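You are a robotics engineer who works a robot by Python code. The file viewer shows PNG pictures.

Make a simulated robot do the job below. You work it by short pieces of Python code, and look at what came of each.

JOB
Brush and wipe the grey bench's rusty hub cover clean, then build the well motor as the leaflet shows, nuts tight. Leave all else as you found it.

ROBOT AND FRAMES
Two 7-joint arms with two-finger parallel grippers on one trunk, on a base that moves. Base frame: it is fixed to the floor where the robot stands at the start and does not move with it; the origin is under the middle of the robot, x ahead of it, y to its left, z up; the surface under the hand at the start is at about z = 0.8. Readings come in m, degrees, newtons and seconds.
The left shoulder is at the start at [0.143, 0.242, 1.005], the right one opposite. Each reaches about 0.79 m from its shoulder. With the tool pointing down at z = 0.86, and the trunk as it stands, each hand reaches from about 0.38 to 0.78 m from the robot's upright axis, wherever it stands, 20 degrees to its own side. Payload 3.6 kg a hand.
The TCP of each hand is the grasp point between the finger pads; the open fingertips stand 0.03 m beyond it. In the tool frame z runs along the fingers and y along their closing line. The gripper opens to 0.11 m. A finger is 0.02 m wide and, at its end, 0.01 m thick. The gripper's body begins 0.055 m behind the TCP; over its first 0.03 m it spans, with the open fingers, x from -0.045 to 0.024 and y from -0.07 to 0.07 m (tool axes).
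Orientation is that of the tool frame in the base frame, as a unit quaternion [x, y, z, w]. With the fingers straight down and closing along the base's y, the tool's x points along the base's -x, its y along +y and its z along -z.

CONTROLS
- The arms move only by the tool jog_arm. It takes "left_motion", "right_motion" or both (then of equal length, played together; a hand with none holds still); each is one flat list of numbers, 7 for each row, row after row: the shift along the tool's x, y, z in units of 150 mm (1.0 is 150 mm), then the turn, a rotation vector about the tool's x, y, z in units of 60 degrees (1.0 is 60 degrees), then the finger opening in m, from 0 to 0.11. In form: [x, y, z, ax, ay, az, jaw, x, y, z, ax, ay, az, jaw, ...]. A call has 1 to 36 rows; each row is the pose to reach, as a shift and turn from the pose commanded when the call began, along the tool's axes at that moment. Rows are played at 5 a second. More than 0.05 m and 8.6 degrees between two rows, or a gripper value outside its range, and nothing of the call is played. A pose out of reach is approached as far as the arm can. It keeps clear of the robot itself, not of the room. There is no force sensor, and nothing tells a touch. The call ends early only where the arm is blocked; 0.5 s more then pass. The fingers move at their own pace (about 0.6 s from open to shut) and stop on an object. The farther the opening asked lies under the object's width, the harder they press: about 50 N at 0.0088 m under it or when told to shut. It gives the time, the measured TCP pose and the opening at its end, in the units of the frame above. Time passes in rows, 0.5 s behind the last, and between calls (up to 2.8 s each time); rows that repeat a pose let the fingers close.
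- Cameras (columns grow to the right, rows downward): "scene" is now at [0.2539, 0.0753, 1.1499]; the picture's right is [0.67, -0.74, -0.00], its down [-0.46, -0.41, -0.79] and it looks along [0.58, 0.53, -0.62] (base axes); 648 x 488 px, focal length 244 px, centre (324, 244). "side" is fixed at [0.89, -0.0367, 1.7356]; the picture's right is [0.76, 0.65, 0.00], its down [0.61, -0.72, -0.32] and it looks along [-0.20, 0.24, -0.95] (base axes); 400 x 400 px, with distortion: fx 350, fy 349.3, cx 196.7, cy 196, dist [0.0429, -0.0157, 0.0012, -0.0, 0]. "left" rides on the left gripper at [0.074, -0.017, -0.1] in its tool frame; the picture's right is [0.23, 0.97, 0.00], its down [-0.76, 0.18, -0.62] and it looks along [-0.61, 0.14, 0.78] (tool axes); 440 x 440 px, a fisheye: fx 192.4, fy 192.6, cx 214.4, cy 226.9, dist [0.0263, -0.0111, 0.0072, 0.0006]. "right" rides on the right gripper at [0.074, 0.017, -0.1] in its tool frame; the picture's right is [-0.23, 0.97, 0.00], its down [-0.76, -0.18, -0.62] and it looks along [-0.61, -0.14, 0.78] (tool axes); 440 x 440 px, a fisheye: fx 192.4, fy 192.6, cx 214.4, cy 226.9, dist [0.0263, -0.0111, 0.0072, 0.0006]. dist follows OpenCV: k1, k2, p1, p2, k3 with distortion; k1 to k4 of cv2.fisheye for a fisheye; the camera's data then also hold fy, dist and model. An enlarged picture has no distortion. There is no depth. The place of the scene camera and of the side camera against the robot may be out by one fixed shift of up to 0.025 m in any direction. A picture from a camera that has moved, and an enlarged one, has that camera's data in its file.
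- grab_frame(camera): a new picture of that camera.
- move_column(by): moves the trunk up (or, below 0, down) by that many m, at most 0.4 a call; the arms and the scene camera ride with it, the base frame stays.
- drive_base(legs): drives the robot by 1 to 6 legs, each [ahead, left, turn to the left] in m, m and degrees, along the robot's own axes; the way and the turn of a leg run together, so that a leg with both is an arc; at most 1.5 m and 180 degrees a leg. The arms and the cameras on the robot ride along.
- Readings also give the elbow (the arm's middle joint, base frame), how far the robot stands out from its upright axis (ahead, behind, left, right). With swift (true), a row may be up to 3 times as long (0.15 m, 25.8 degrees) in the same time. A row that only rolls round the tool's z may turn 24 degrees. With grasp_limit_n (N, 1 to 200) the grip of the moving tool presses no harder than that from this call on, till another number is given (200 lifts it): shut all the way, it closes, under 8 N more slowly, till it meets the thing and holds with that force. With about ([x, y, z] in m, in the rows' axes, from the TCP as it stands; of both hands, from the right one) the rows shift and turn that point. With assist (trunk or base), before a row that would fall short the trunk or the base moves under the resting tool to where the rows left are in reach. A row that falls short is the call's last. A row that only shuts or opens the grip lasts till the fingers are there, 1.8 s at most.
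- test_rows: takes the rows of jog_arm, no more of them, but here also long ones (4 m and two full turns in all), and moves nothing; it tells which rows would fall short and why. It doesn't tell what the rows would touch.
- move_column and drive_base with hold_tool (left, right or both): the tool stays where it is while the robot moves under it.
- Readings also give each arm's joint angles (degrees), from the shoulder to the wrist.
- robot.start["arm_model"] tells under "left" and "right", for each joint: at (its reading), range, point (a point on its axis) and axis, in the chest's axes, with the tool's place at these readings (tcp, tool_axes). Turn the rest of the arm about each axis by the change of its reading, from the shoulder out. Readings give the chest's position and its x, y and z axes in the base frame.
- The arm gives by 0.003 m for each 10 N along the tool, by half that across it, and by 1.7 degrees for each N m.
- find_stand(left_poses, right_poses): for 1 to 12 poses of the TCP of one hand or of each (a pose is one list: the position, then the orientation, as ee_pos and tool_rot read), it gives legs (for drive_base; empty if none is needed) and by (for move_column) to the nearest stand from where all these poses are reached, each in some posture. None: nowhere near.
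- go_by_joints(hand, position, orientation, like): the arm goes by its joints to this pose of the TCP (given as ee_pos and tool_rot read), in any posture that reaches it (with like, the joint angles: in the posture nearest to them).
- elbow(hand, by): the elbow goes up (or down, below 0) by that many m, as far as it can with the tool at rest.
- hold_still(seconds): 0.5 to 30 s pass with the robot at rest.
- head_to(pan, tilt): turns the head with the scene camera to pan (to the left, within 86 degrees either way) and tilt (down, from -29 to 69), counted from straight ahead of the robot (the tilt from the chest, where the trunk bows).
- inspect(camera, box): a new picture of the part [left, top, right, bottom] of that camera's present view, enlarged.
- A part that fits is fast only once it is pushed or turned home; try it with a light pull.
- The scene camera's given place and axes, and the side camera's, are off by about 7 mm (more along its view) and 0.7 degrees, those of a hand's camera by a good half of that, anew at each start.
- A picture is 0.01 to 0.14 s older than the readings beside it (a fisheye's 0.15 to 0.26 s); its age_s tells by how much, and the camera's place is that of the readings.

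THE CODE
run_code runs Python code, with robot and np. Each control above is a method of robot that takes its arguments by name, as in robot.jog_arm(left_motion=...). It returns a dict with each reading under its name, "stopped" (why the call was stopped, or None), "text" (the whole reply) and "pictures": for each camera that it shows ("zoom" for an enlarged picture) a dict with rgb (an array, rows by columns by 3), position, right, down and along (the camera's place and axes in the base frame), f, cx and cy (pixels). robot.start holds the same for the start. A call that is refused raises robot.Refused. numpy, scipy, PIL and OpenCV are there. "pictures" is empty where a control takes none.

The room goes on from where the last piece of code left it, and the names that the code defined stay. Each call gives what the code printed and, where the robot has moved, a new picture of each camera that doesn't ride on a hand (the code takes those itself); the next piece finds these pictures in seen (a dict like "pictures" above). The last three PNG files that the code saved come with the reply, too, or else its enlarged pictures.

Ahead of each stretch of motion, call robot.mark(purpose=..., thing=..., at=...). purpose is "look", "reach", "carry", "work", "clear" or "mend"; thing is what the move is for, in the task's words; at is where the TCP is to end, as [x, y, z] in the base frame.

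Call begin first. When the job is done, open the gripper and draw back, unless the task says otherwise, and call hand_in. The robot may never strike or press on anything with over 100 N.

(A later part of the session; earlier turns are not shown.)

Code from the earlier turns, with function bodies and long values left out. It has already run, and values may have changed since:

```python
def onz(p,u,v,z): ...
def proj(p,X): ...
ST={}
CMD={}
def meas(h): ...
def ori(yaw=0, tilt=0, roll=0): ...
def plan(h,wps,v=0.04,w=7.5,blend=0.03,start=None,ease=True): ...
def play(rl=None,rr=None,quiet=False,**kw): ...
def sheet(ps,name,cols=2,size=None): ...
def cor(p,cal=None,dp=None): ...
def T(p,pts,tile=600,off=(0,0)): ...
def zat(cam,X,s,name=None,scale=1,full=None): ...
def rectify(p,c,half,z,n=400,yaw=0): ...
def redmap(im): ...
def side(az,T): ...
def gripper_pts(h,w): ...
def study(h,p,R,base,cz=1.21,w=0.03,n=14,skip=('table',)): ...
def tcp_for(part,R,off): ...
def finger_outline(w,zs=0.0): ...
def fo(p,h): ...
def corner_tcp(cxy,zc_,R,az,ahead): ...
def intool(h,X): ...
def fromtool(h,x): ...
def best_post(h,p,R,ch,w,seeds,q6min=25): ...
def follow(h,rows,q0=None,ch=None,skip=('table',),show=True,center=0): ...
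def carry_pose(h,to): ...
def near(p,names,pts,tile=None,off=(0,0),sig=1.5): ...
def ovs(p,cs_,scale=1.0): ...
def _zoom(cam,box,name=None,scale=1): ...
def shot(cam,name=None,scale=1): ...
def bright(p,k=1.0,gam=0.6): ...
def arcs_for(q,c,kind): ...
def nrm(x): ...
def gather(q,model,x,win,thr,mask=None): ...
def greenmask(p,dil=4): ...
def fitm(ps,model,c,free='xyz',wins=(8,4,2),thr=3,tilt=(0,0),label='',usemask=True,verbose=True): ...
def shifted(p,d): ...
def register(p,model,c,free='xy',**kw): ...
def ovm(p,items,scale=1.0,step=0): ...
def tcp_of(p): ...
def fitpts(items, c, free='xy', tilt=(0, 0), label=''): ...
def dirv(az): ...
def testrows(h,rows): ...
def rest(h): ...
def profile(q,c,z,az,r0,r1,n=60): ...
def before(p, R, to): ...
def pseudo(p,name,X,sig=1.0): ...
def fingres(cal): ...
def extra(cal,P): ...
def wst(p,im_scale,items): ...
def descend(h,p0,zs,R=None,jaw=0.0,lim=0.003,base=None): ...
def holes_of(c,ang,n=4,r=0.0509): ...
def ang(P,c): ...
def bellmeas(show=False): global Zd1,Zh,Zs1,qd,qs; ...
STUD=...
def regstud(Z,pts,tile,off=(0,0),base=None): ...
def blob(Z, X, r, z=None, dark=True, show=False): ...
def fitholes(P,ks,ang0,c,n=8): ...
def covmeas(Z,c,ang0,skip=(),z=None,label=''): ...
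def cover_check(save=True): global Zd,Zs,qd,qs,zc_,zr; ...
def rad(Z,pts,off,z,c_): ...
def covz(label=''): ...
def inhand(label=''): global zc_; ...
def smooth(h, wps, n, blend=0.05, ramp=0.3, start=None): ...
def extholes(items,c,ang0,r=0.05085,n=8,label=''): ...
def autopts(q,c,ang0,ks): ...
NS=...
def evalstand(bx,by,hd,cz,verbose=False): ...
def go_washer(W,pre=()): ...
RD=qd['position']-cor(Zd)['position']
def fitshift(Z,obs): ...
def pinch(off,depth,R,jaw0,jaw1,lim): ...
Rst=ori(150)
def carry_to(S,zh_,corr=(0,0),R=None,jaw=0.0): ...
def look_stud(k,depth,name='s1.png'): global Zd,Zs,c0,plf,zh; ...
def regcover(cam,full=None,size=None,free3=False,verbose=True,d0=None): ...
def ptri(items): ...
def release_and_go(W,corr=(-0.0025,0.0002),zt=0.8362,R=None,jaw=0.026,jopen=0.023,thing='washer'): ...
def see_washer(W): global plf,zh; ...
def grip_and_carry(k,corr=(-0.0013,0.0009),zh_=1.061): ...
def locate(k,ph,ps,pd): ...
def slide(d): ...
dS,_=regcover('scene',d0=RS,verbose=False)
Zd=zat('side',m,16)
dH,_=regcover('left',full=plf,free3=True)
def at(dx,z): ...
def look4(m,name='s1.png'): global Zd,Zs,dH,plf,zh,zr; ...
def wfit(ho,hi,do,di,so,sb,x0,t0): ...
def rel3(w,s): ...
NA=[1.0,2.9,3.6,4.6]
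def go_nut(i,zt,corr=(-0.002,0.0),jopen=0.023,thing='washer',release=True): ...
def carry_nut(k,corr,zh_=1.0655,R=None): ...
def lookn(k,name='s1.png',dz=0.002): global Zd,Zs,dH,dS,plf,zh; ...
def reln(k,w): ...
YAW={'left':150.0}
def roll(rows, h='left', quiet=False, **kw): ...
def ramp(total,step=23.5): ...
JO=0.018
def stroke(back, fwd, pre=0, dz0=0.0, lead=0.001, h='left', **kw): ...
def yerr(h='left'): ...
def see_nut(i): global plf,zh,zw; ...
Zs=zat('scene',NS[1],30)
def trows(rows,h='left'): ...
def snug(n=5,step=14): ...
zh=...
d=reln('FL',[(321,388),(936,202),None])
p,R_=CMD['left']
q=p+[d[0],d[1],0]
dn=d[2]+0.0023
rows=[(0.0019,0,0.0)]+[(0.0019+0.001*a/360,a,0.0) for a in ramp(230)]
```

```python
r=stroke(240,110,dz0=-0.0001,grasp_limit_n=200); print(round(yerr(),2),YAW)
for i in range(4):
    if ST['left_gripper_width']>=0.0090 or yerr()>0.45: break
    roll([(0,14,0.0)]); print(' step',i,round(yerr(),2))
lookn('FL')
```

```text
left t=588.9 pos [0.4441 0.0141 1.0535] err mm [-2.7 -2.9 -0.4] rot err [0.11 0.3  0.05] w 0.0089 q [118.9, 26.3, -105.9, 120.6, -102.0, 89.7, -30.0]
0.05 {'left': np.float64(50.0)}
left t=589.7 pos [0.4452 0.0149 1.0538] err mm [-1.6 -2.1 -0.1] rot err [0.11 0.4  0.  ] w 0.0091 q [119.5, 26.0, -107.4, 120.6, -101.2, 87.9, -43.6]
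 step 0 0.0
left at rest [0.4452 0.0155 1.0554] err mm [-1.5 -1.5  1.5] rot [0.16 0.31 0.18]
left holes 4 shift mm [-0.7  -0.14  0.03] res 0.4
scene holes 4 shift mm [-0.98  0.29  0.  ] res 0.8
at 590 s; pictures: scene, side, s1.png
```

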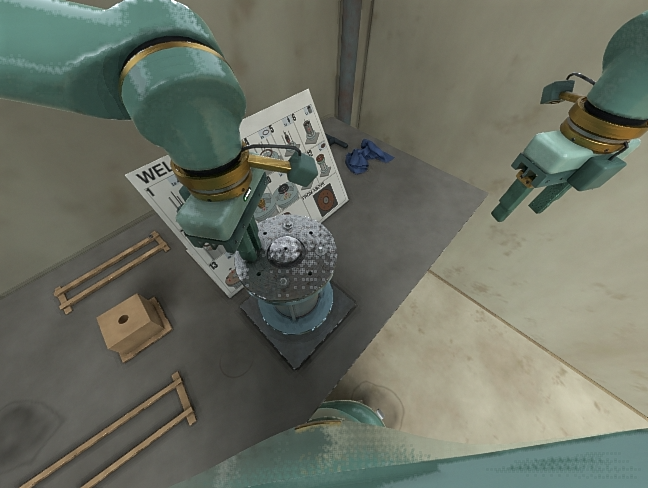

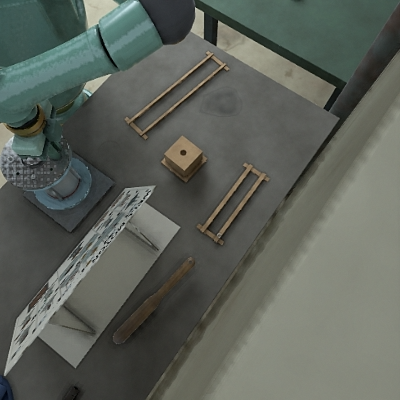

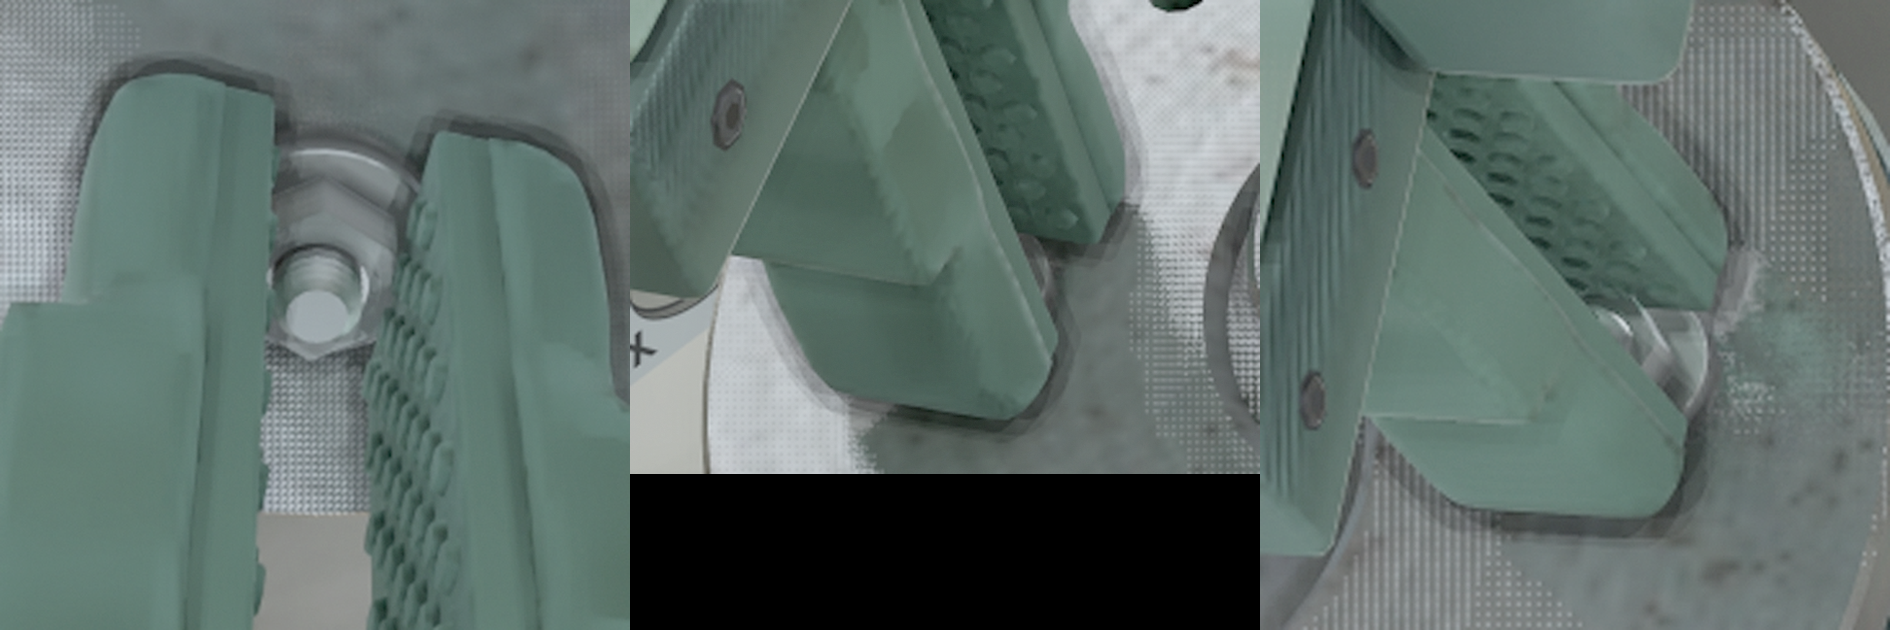

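```python
def path_nut(i,zt,corr,jopen):
    N=NS[i]; R_=ori(60+NA[i]); G=np.array([N[0]+corr[0],N[1]+corr[1],zt]); p,R0=CMD['left']
    y0=np.degrees(np.arctan2(*(-R0.apply([1,0,0]))[[1,0]])); y0=y0+360 if y0<-120 else y0
    wps=[(p+[0,0.004,0.035],None,jopen),(np.array([0.52,0.13,1.09]),ori(y0+(62-y0)*0.35),0.02),(np.array([0.71,0.26,0.99]),ori(y0+(62-y0)*0.9),0.02),(np.array([G[0]-0.006,G[1]+0.045,zt+0.06]),R_,0.02),(G+[0,0,0.018],R_,0.02)]
    return plan('left',wps,blend=0.05)+[(G+[0,0,z],R_,0.02) for z in (0.007,0.001,0,0)],G
rl,G=path_nut(3,0.848,(-0.001,0.0),JO)
res=follow('left',rl[2:]); print(type(res)); print(testrows('left',rl))
```

```text
end q [  89.   34. -120.   44.  -89.   73.  -93.] min margin 14 max err 0.0000 {'leaf': (0.041, 0.089), 'studs': (0.061, 0.208), 'wall': (0.031, 0.055), 'brush': (0.061, 0.168), 'bell': (0.058, 0.223), 'cover': (0.052, 0.215)}
<class 'numpy.ndarray'>
left every row is in reach
True
at 590 s; pictures: scene, side
```

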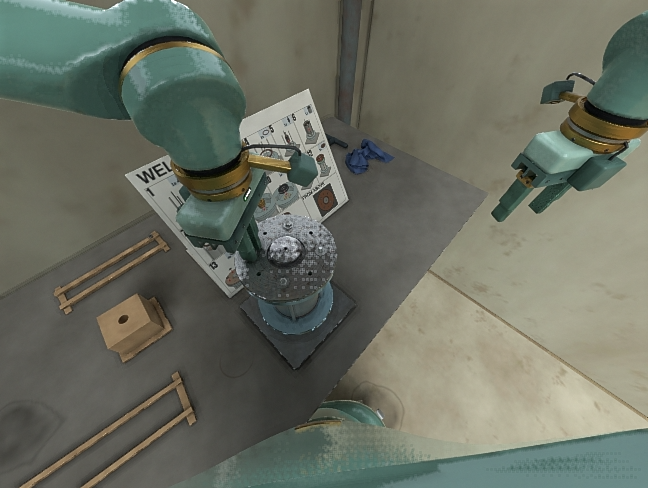

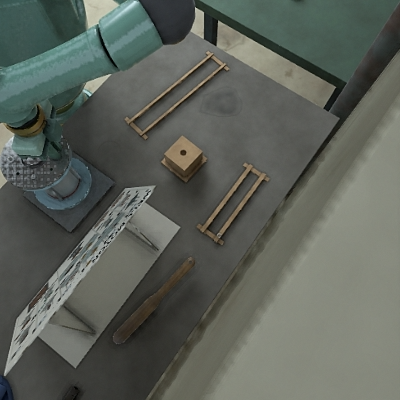

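```python
robot.mark(purpose='clear',thing='nut',at=[float(v) for v in CMD['left'][0]+[0,0,0.035]])
roll([(0,0,JO)],quiet=True)
rl,G=path_nut(3,0.848,(-0.001,0.0),JO)
robot.mark(purpose='reach',thing='nut',at=[float(G[0]),float(G[1]),0.8395])
r=play(rl=rl); see_nut(3)
```

```text
left t=594.6 pos [0.8187 0.1395 0.8487] err mm [ 1.  -1.6  0.7] rot err [ 0.16 -0.04  0.24] w 0.019 q [88.2, 35.2, -115.3, 44.6, -93.8, 75.2, -92.7]
left at rest [0.8197 0.1407 0.8508] err mm [ 2.  -0.4  2.8] rot [ 0.18 -0.04  0.22]
at 595 s; pictures: scene, side, s1.png
```

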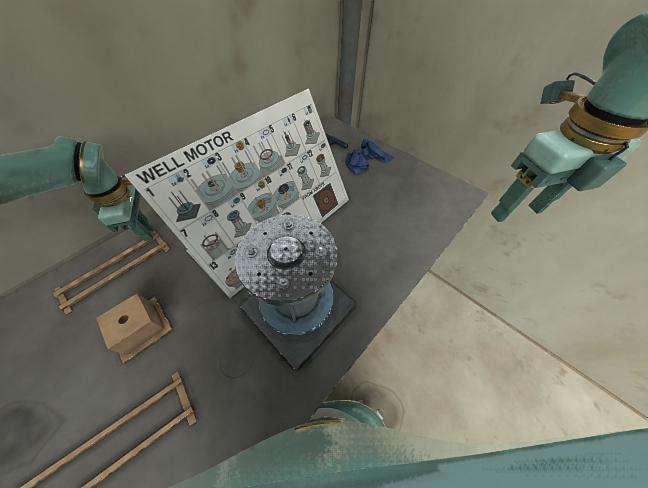

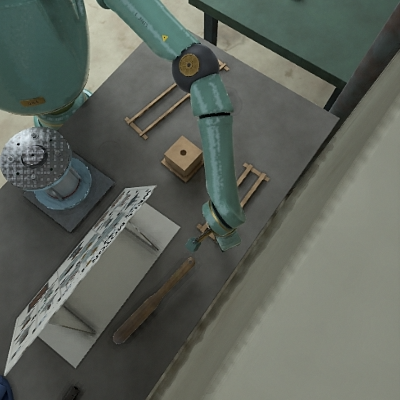

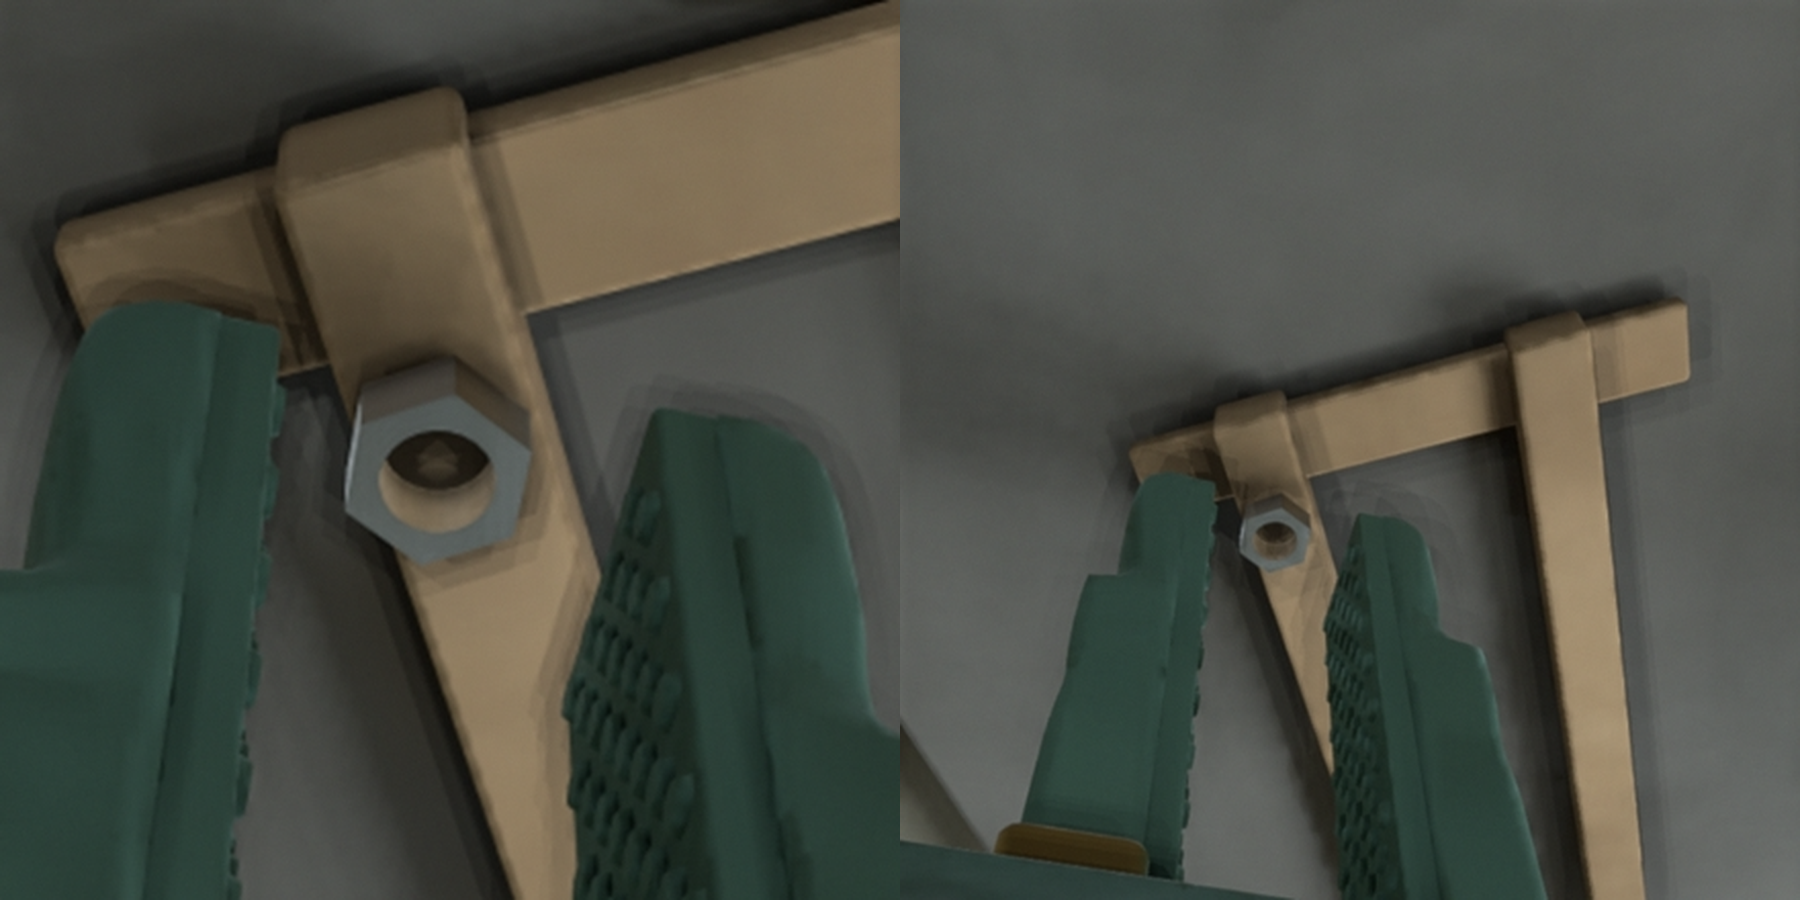

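```python
zc_=cor(zh); zt=meas('left')[0][2]-0.036
N=onz(zc_,*T(zh,[(437,481)],900,(0,0))[0],zt); offN=intool('left',N); print(N,offN)
if abs(offN[0])<0.003 and abs(offN[1])<0.003:
    p0,R_=CMD['left']; tgt=p0+R_.apply([offN[0],offN[1],offN[2]-0.0273])
    robot.mark(purpose='reach',thing='nut',at=[float(v) for v in tgt])
    r=pinch(offN,0.0273,R_,0.02,0.017,25)
    plf=rest('left'); zh=zat('left',NS[3],60,full=plf); sheet([bright(zh)],'s1.png',cols=1,size=700)
```

```text
[0.8196 0.1418 0.8148] [-0.0008  0.0005  0.036 ]
left t=596.7 pos [0.8201 0.1397 0.839 ] err mm [ 2.5 -2.4 -0.3] rot err [0.35 0.09 0.08] w 0.009 q [86.7, 34.2, -114.9, 42.4, -93.3, 74.7, -93.7]
left at rest [0.819  0.1411 0.8402] err mm [ 1.4 -0.9  0.9] rot [0.26 0.01 0.16]
at 597 s; pictures: scene, side, s1.png
```

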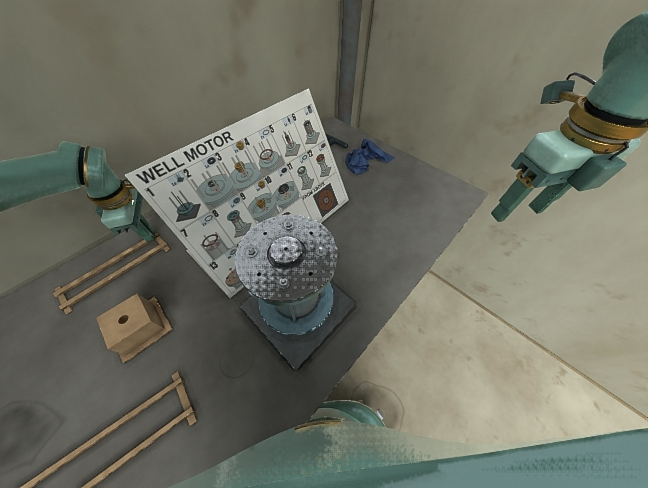

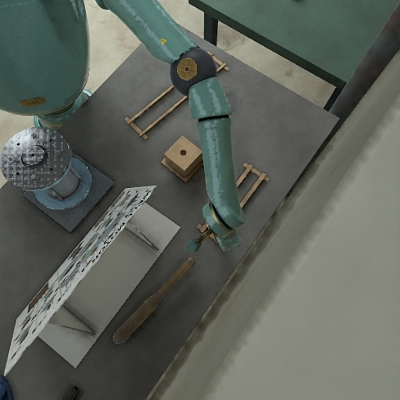

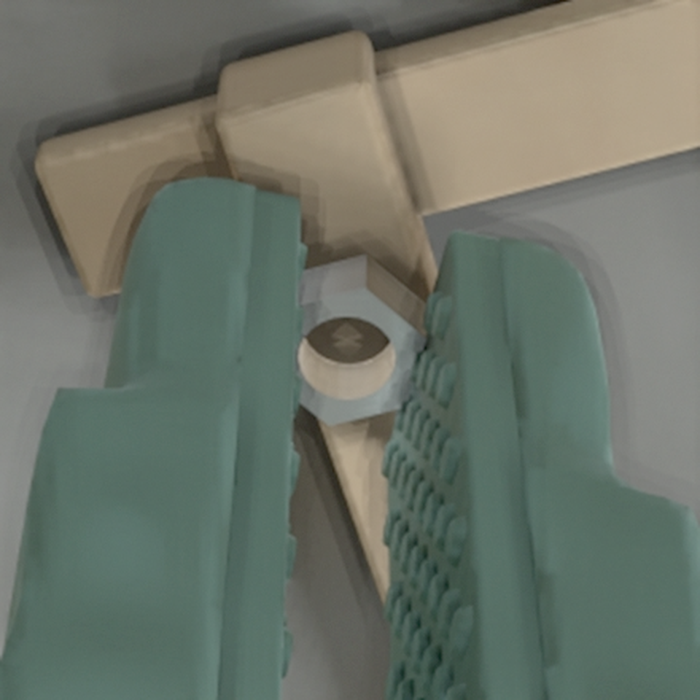

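```python
p=CMD['left'][0]; S=STUD['NR']; H=np.array([S[0]-0.0002,S[1]+0.0008,1.0655])
wps=[(p+[0,0.003,0.045],None,0.0),(np.array([0.71,0.26,0.99]),ori(75),0.0),(np.array([0.50,0.12,1.09]),ori(120),0.0),(H+[0.004,0.008,0.022],Rst,0.0),(H,Rst,0.0)]
rl=plan('left',wps,blend=0.05); e=rl[-1]; rl=rl[:-1]+[(e[0]+[0,0,0.003],e[1],e[2]),e,e]
follow('left',rl); testrows('left',rl); print(len(rl))
```

```text
end q [ 112.    9.  -97.  108. -107.   98.   74.] min margin 12 max err 0.0000 {'leaf': (0.039, 0.092), 'studs': (0.004, 0.174), 'stator': (0.057, 0.229), 'wall': (0.031, 0.055), 'brush': (0.066, 0.18), 'bell': (0.023, 0.195), 'cover': (0.015, 0.18)}
left every row is in reach
22
at 597 s; pictures: scene, side
```

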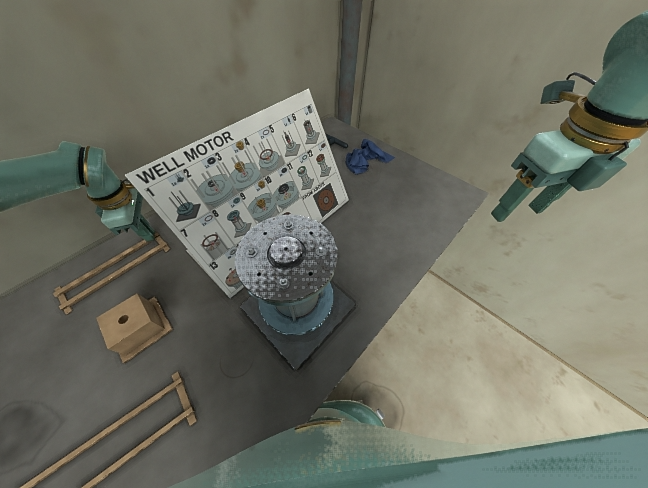

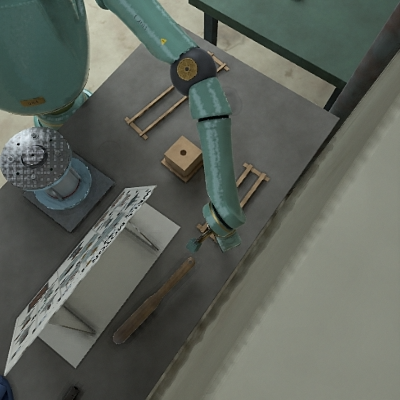

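```python
robot.mark(purpose='carry',thing='nut',at=[float(S[0]),float(S[1]),1.061])
r=play(rl=rl); lookn('NR')
```

```text
left t=601.3 pos [ 0.3795 -0.0598  1.0645] err mm [ 1.4 -1.4 -1. ] rot err [ 0.17  0.19 -0.13] w 0.009 q [113.2, 8.9, -96.4, 107.9, -105.8, 97.9, 73.8]
left at rest [ 0.3783 -0.0596  1.0662] err mm [ 0.2 -1.2  0.7] rot [0.21 0.21 0.08]
left holes 4 shift mm [ 1.04 -1.09  1.07] res 1.1
scene holes 3 shift mm [-0.98  0.32  0.  ] res 0.4
at 601 s; pictures: scene, side, s1.png
```

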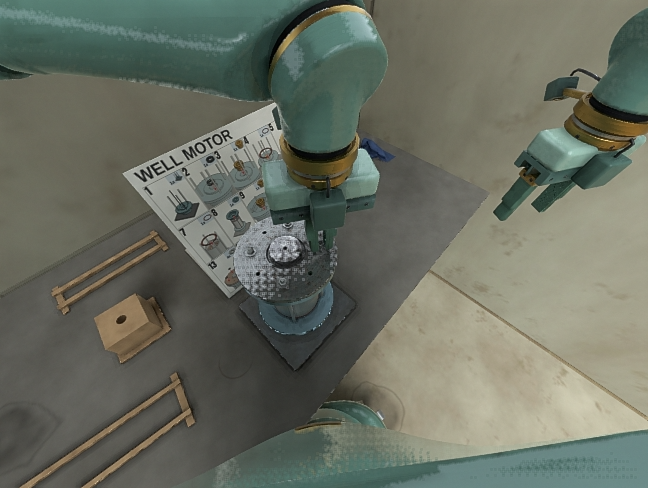

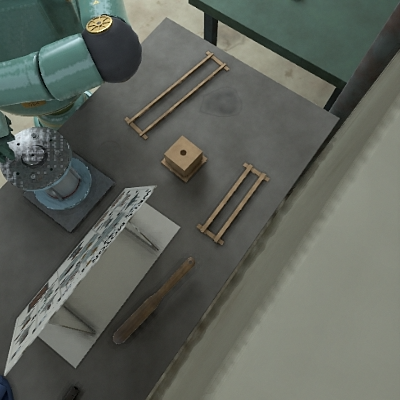

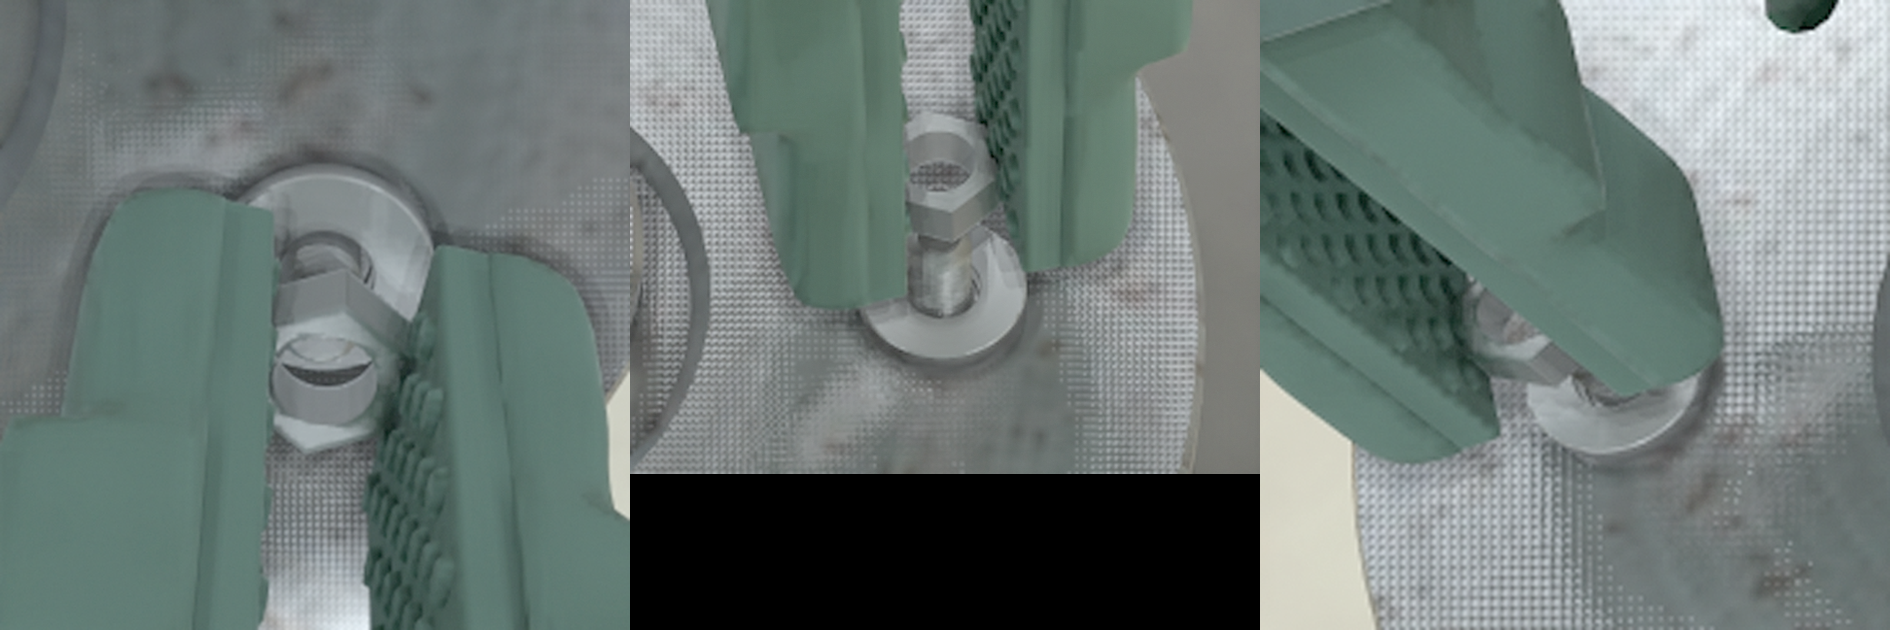

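```python
d=reln('NR',[(325,380),(941,161),None])
for q,Z in ((shifted(zh,dH),zh),(shifted(Zs,dS),Zs),(shifted(Zd,RD),Zd)):
    s=630/Z['rgb'].shape[1]; print([np.round((proj(q,STUD['NR']+[0,0,z])[0]+.5)*s,0) for z in (-0.0081,0,0.008)])
```

```text
tri [ 0.3791 -0.0607  1.0401] [0.09 0.09]
to go [-0.82  1.5  -9.77] in tool [-0.05  0.19 27.25]
[array([311., 263.]), array([310., 321.]), array([309., 383.])]
[array([306., 286.]), array([306., 237.]), array([305., 188.])]
[array([354., 369.]), array([308., 331.]), array([261., 293.])]
at 601 s; pictures: none, as the robot has not moved
```

```python
m=STUD['NR']+[0,0,0.002]
zh2=zat('left',m,26,full=plf); Zs2=zat('scene',m,20)
sheet([bright(zh2),bright(Zs2)],'s1.png',cols=2,size=900)
for q,Z in ((shifted(zh2,dH),zh2),(shifted(Zs2,dS),Zs2)):
    s=900/Z['rgb'].shape[1]; print([np.round((proj(q,STUD['NR']+[0,0,z])[0]+.5)*s,0) for z in (-0.0081,0,0.008)])
```

```text
[array([443., 370.]), array([442., 452.]), array([440., 540.])]
[array([438., 408.]), array([436., 339.]), array([435., 268.])]
at 601 s; pictures: s1.png
```

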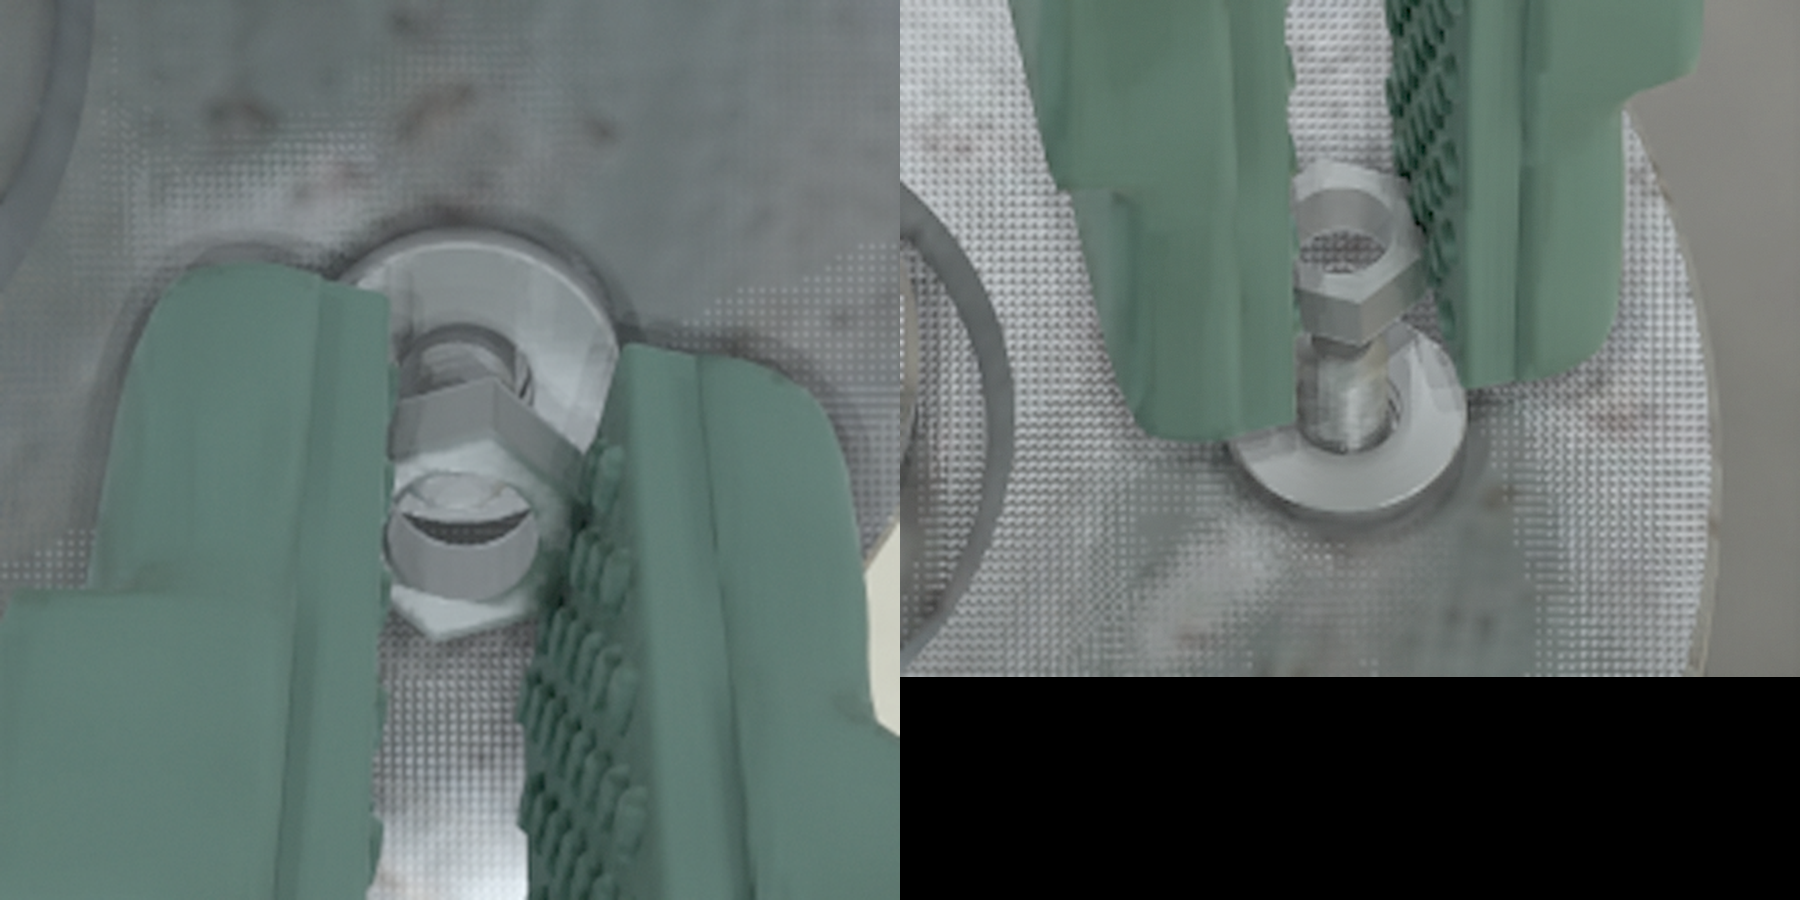

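```python
qh,qs=shifted(zh2,dH),shifted(Zs2,dS)
def t2(a,b): return ptri([(qh,T(zh2,[a],900,(0,0))[0]),(qs,T(Zs2,[b],900,(900,0))[0])])
foot=t2((457,391),(1345,415)); nut=t2((463,536),(1344,229))
print(np.round((foot-STUD['NR']+[0,0,0.0081])*1000,2), np.round((foot-nut)*1000,2))
```

```text
tri [ 0.3772 -0.0593  1.0225] [0.3 0.3]
tri [ 0.3792 -0.0607  1.0401] [0.09 0.09]
[-1.06 -0.12  0.3 ] [ -1.94   1.38 -17.62]
at 601 s; pictures: none, as the robot has not moved
```

```python
STUD['NR']=STUD['NR']+[-0.0008,-0.0001,0]
p,R_=CMD['left']; q=p+[-0.0016,0.0014,0]
robot.mark(purpose='carry',thing='nut',at=[float(STUD['NR'][0]),float(STUD['NR'][1]),1.0585])
play(rl=[(q+[0,0,-0.001],R_,0.0),(q+[0,0,-0.0035],R_,0.0),(q+[0,0,-0.0035],R_,0.0)])
lookn('NR')
```

```text
left t=602.1 pos [ 0.3775 -0.0589  1.0612] err mm [ 1.  -1.9 -0.8] rot err [ 0.06  0.22 -0.13] w 0.009 q [112.8, 8.9, -96.6, 108.4, -106.2, 97.5, 74.5]
left at rest [ 0.3773 -0.0585  1.0634] err mm [ 0.8 -1.5  1.4] rot [0.07 0.29 0.04]
left holes 4 shift mm [ 0.54 -1.24  0.82] res 0.9
scene holes 3 shift mm [-1.    0.37  0.  ] res 0.6
at 602 s; pictures: scene, side, s1.png
```

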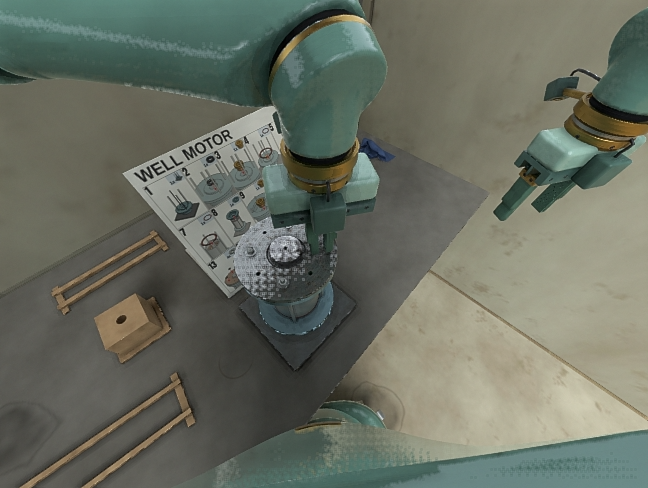

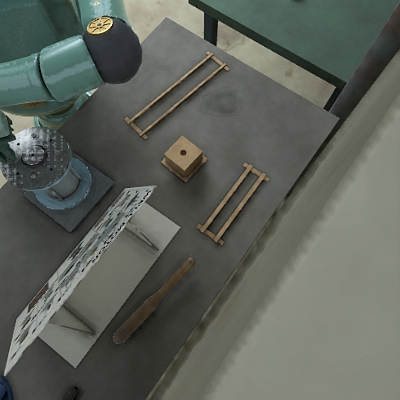

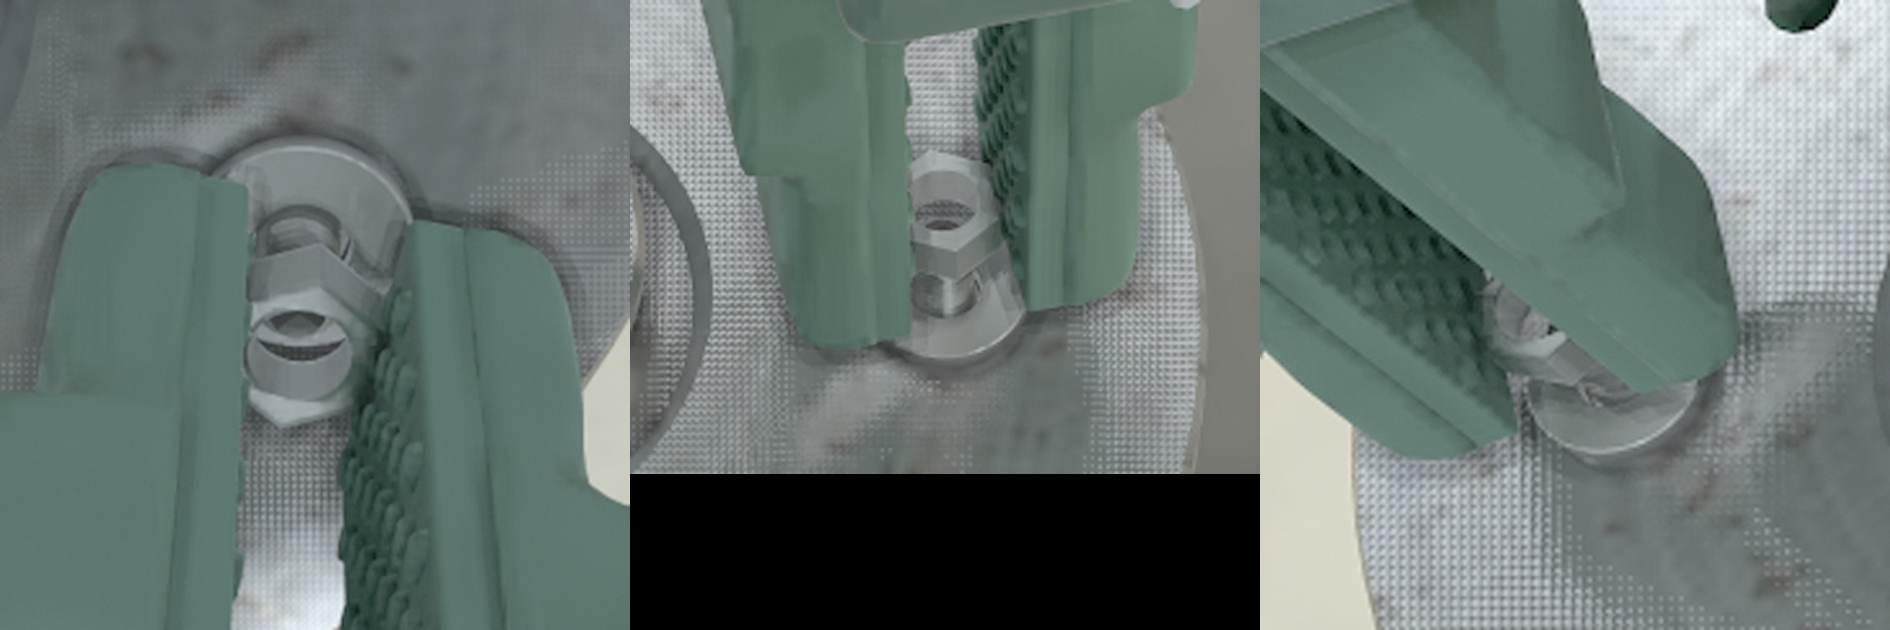

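```python
d=reln('NR',[(298,355),(944,199),None])
if np.hypot(d[0],d[1])<0.0013:
    p,R_=CMD['left']; q=p+[d[0]*0.7,d[1]*0.7,0]; dn=d[2]+0.0020
    robot.mark(purpose='carry',thing='nut',at=[float(STUD['NR'][0]),float(STUD['NR'][1]),float(p[2]+dn)])
    play(rl=[(q+[0,0,dn*0.3],R_,0.0),(q+[0,0,dn*0.7],R_,0.0),(q+[0,0,dn],R_,0.0),(q+[0,0,dn],R_,0.0)])
    lookn('NR'); print(CMD['left'][0])
```

```text
tri [ 0.3776 -0.0595  1.0368] [0.09 0.09]
to go [-0.1   0.22 -6.52] in tool [-0.16 -0.06 27.38]
left t=603.6 pos [ 0.3753 -0.0586  1.0574] err mm [-1.1 -1.8 -0.1] rot err [ 0.06  0.22 -0.27] w 0.0091 q [112.4, 8.9, -96.9, 108.7, -106.6, 97.1, 74.9]
left at rest [ 0.3777 -0.0578  1.0586] err mm [ 1.3 -0.9  1.1] rot [-0.03  0.26 -0.07]
left holes 4 shift mm [-0.36 -1.46  0.89] res 0.9
scene holes 3 shift mm [-1.04  0.33  0.  ] res 0.5
[ 0.3764 -0.0568  1.0575]
at 604 s; pictures: scene, side, s1.png
```

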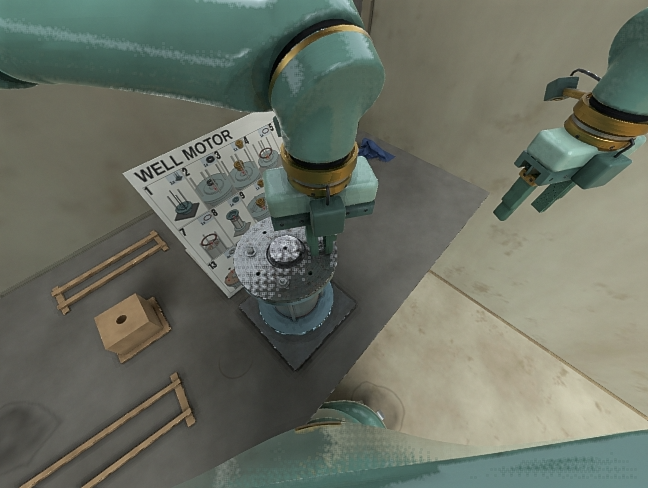

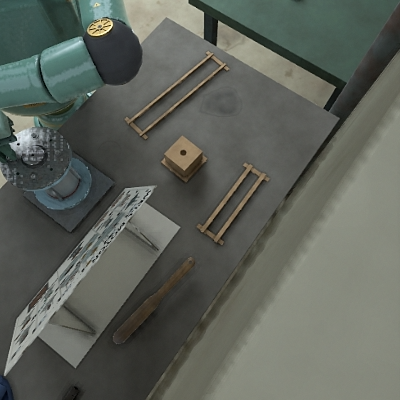

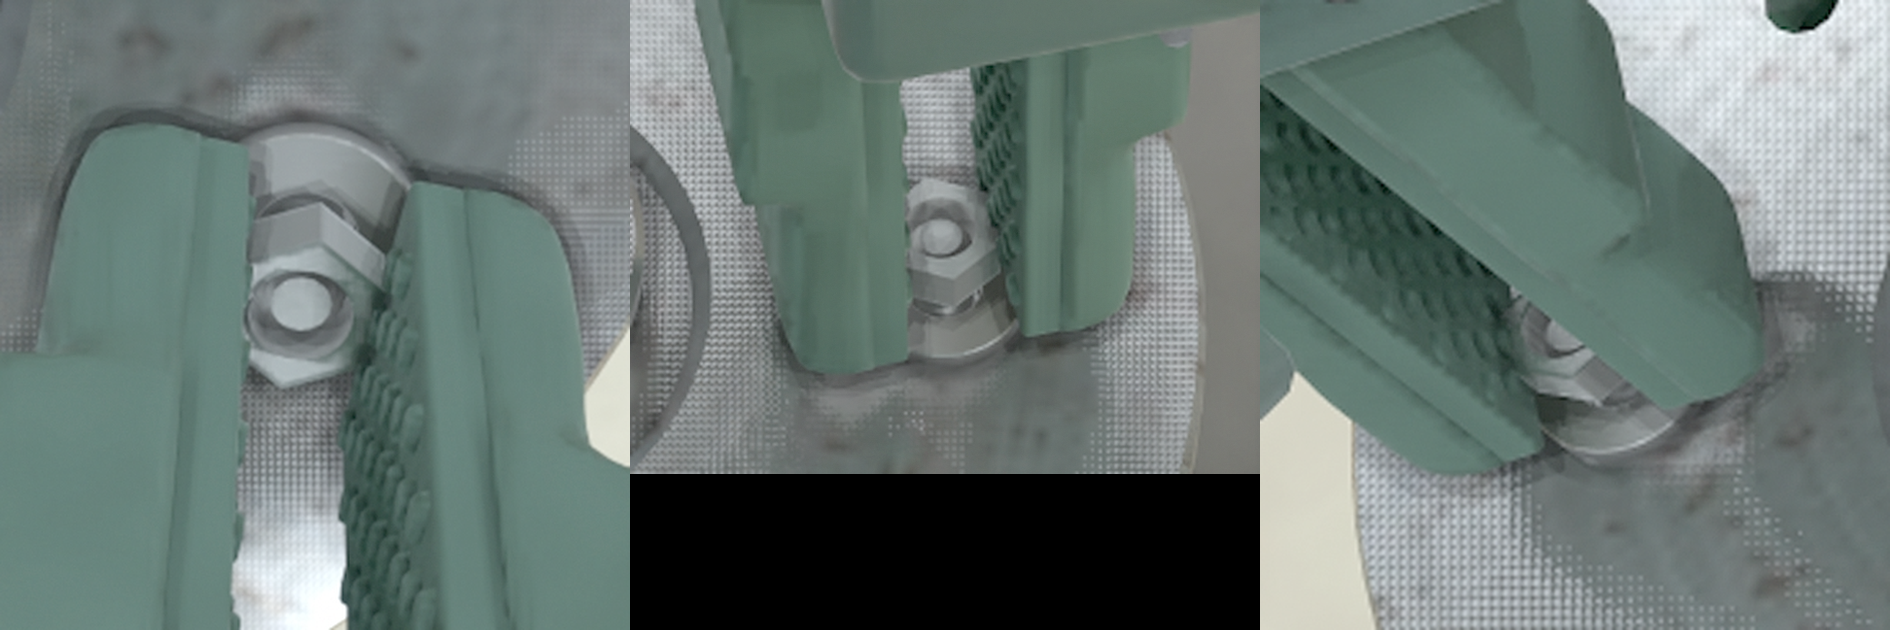

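```python
YAW['left']=150.0
rows=[(0.0003+0.001*a/360,a,0.0) for a in ramp(230)]
trows(rows); trows([(0,a,0.0) for a in ramp(-70)])
robot.mark(purpose='work',thing='nut',at=[float(STUD['NR'][0]),float(STUD['NR'][1]),1.054])
r=roll(rows+[rows[-1]]); print(yerr(),CMD['left'][0])
lookn('NR')
```

```text
every row is in reach
every row is in reach
left t=606.4 pos [ 0.3781 -0.06    1.0574] err mm [ 1.7 -3.2  0.9] rot err [-0.24 -0.1   0.3 ] w 0.0091 q [121.5, 7.0, -105.6, 108.7, -94.9, 84.8, -152.5]
0.30085664640650606 [ 0.3764 -0.0568  1.0565]
left at rest [ 0.3785 -0.0593  1.0569] err mm [ 2.1 -2.4  0.4] rot [-0.29 -0.1   0.45]
left holes 3 shift mm [-0.54 -0.25  1.37] res 0.3
scene holes 3 shift mm [-2.62 -1.64  0.  ] res 22.4
at 606 s; pictures: scene, side, s1.png
```

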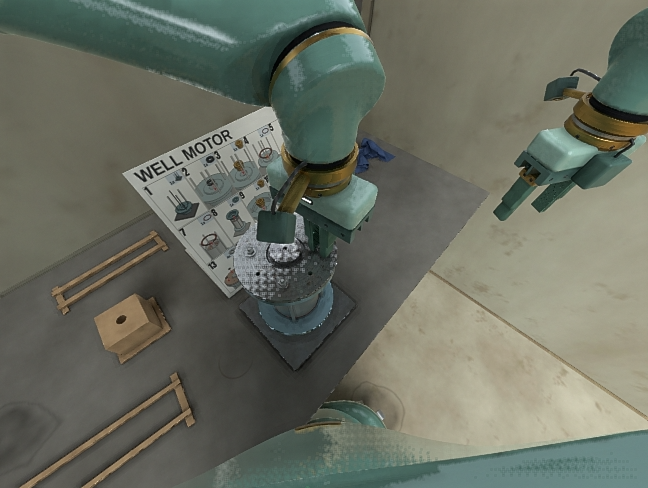

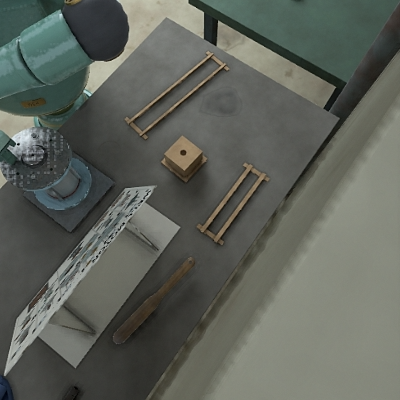

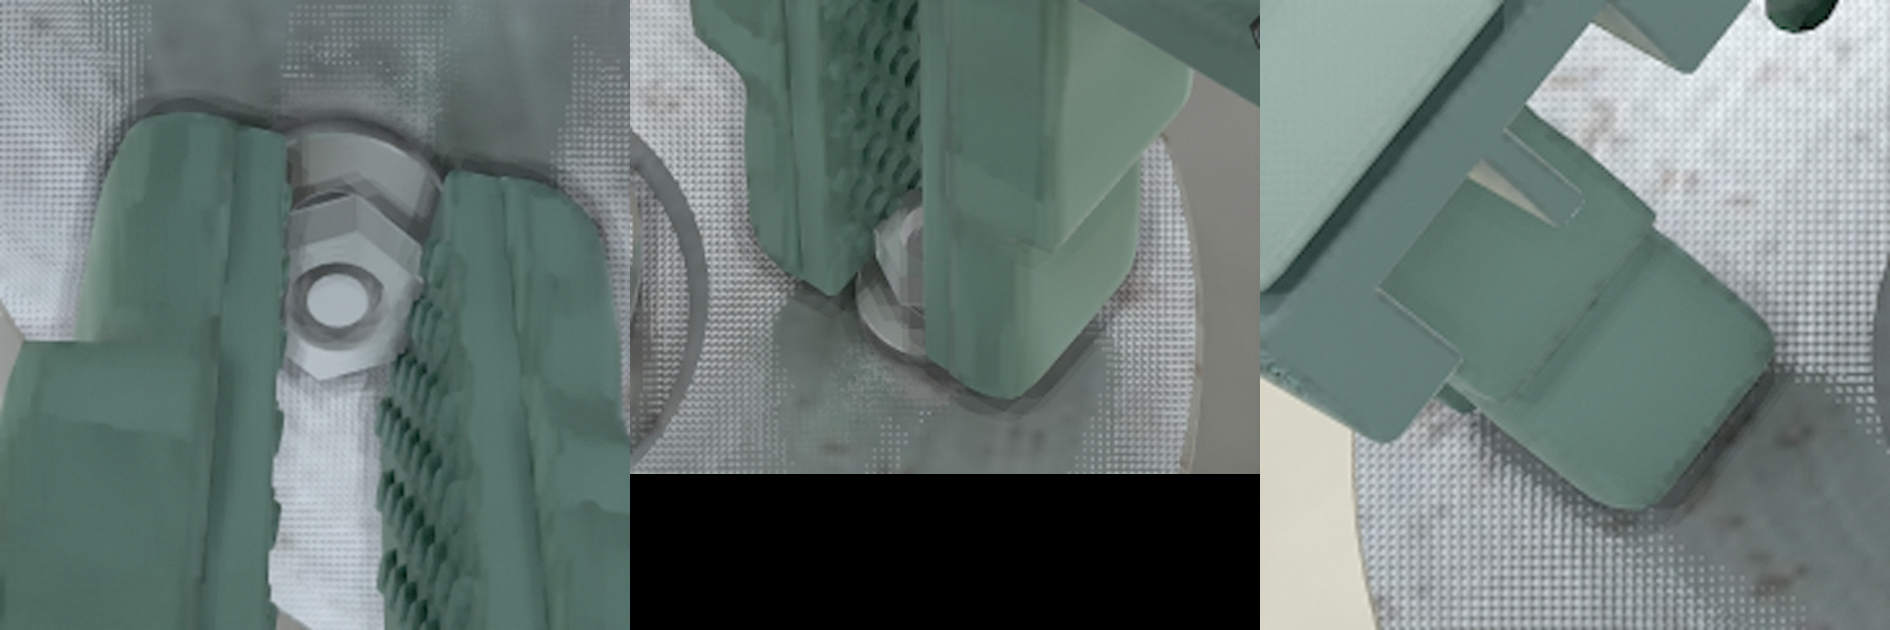

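```python
for i in range(5):
    r=stroke(300,300,dz0=-0.00035)
    print(i,round(yerr(),2),round(CMD['left'][0][2],4))
    if r['stopped'] or yerr()>0.9 or ST['left_gripper_width']>0.0098 or ST['left_gripper_width']<0.008: break
lookn('NR')
```

```text
left t=613.9 pos [ 0.3781 -0.0591  1.0559] err mm [ 1.7 -2.3 -0.2] rot err [ 0.07  0.09 -0.51] w 0.0091 q [121.6, 6.9, -106.0, 108.7, -94.5, 84.3, -153.2]
0 -0.51 1.0561
left t=621.4 pos [ 0.3781 -0.0593  1.0558] err mm [ 1.7 -2.5  0.2] rot err [ 0.07  0.09 -0.51] w 0.0091 q [121.2, 6.8, -106.4, 108.5, -94.6, 84.0, -153.2]
1 -0.51 1.0556
left t=628.8 pos [ 0.3785 -0.0577  1.0543] err mm [ 2.1 -0.9 -0.8] rot err [-0.25  0.06 -0.18] w 0.0091 q [121.4, 7.0, -106.5, 109.0, -94.5, 83.5, -152.3]
2 -0.18 1.0551
left t=636.3 pos [ 0.3773 -0.0598  1.054 ] err mm [ 0.9 -3.  -0.6] rot err [-0.15 -0.18 -0.34] w 0.0091 q [121.5, 6.8, -106.8, 109.0, -94.5, 83.2, -152.4]
3 -0.34 1.0546
left t=643.9 pos [ 0.3774 -0.0601  1.0539] err mm [ 1.  -3.3 -0.2] rot err [-0.16 -0.01 -0.34] w 0.009 q [121.6, 6.9, -106.8, 108.9, -94.3, 83.0, -152.6]
4 -0.34 1.0541
left at rest [ 0.3783 -0.0587  1.0544] err mm [ 1.9 -1.9  0.3] rot [-0.26  0.05 -0.34]
left holes 3 shift mm [-1.    0.72  1.18] res 1.2
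scene holes 2 shift mm [-1.14  0.27  0.  ] res 0.2
at 644 s; pictures: scene, side, s1.png
```

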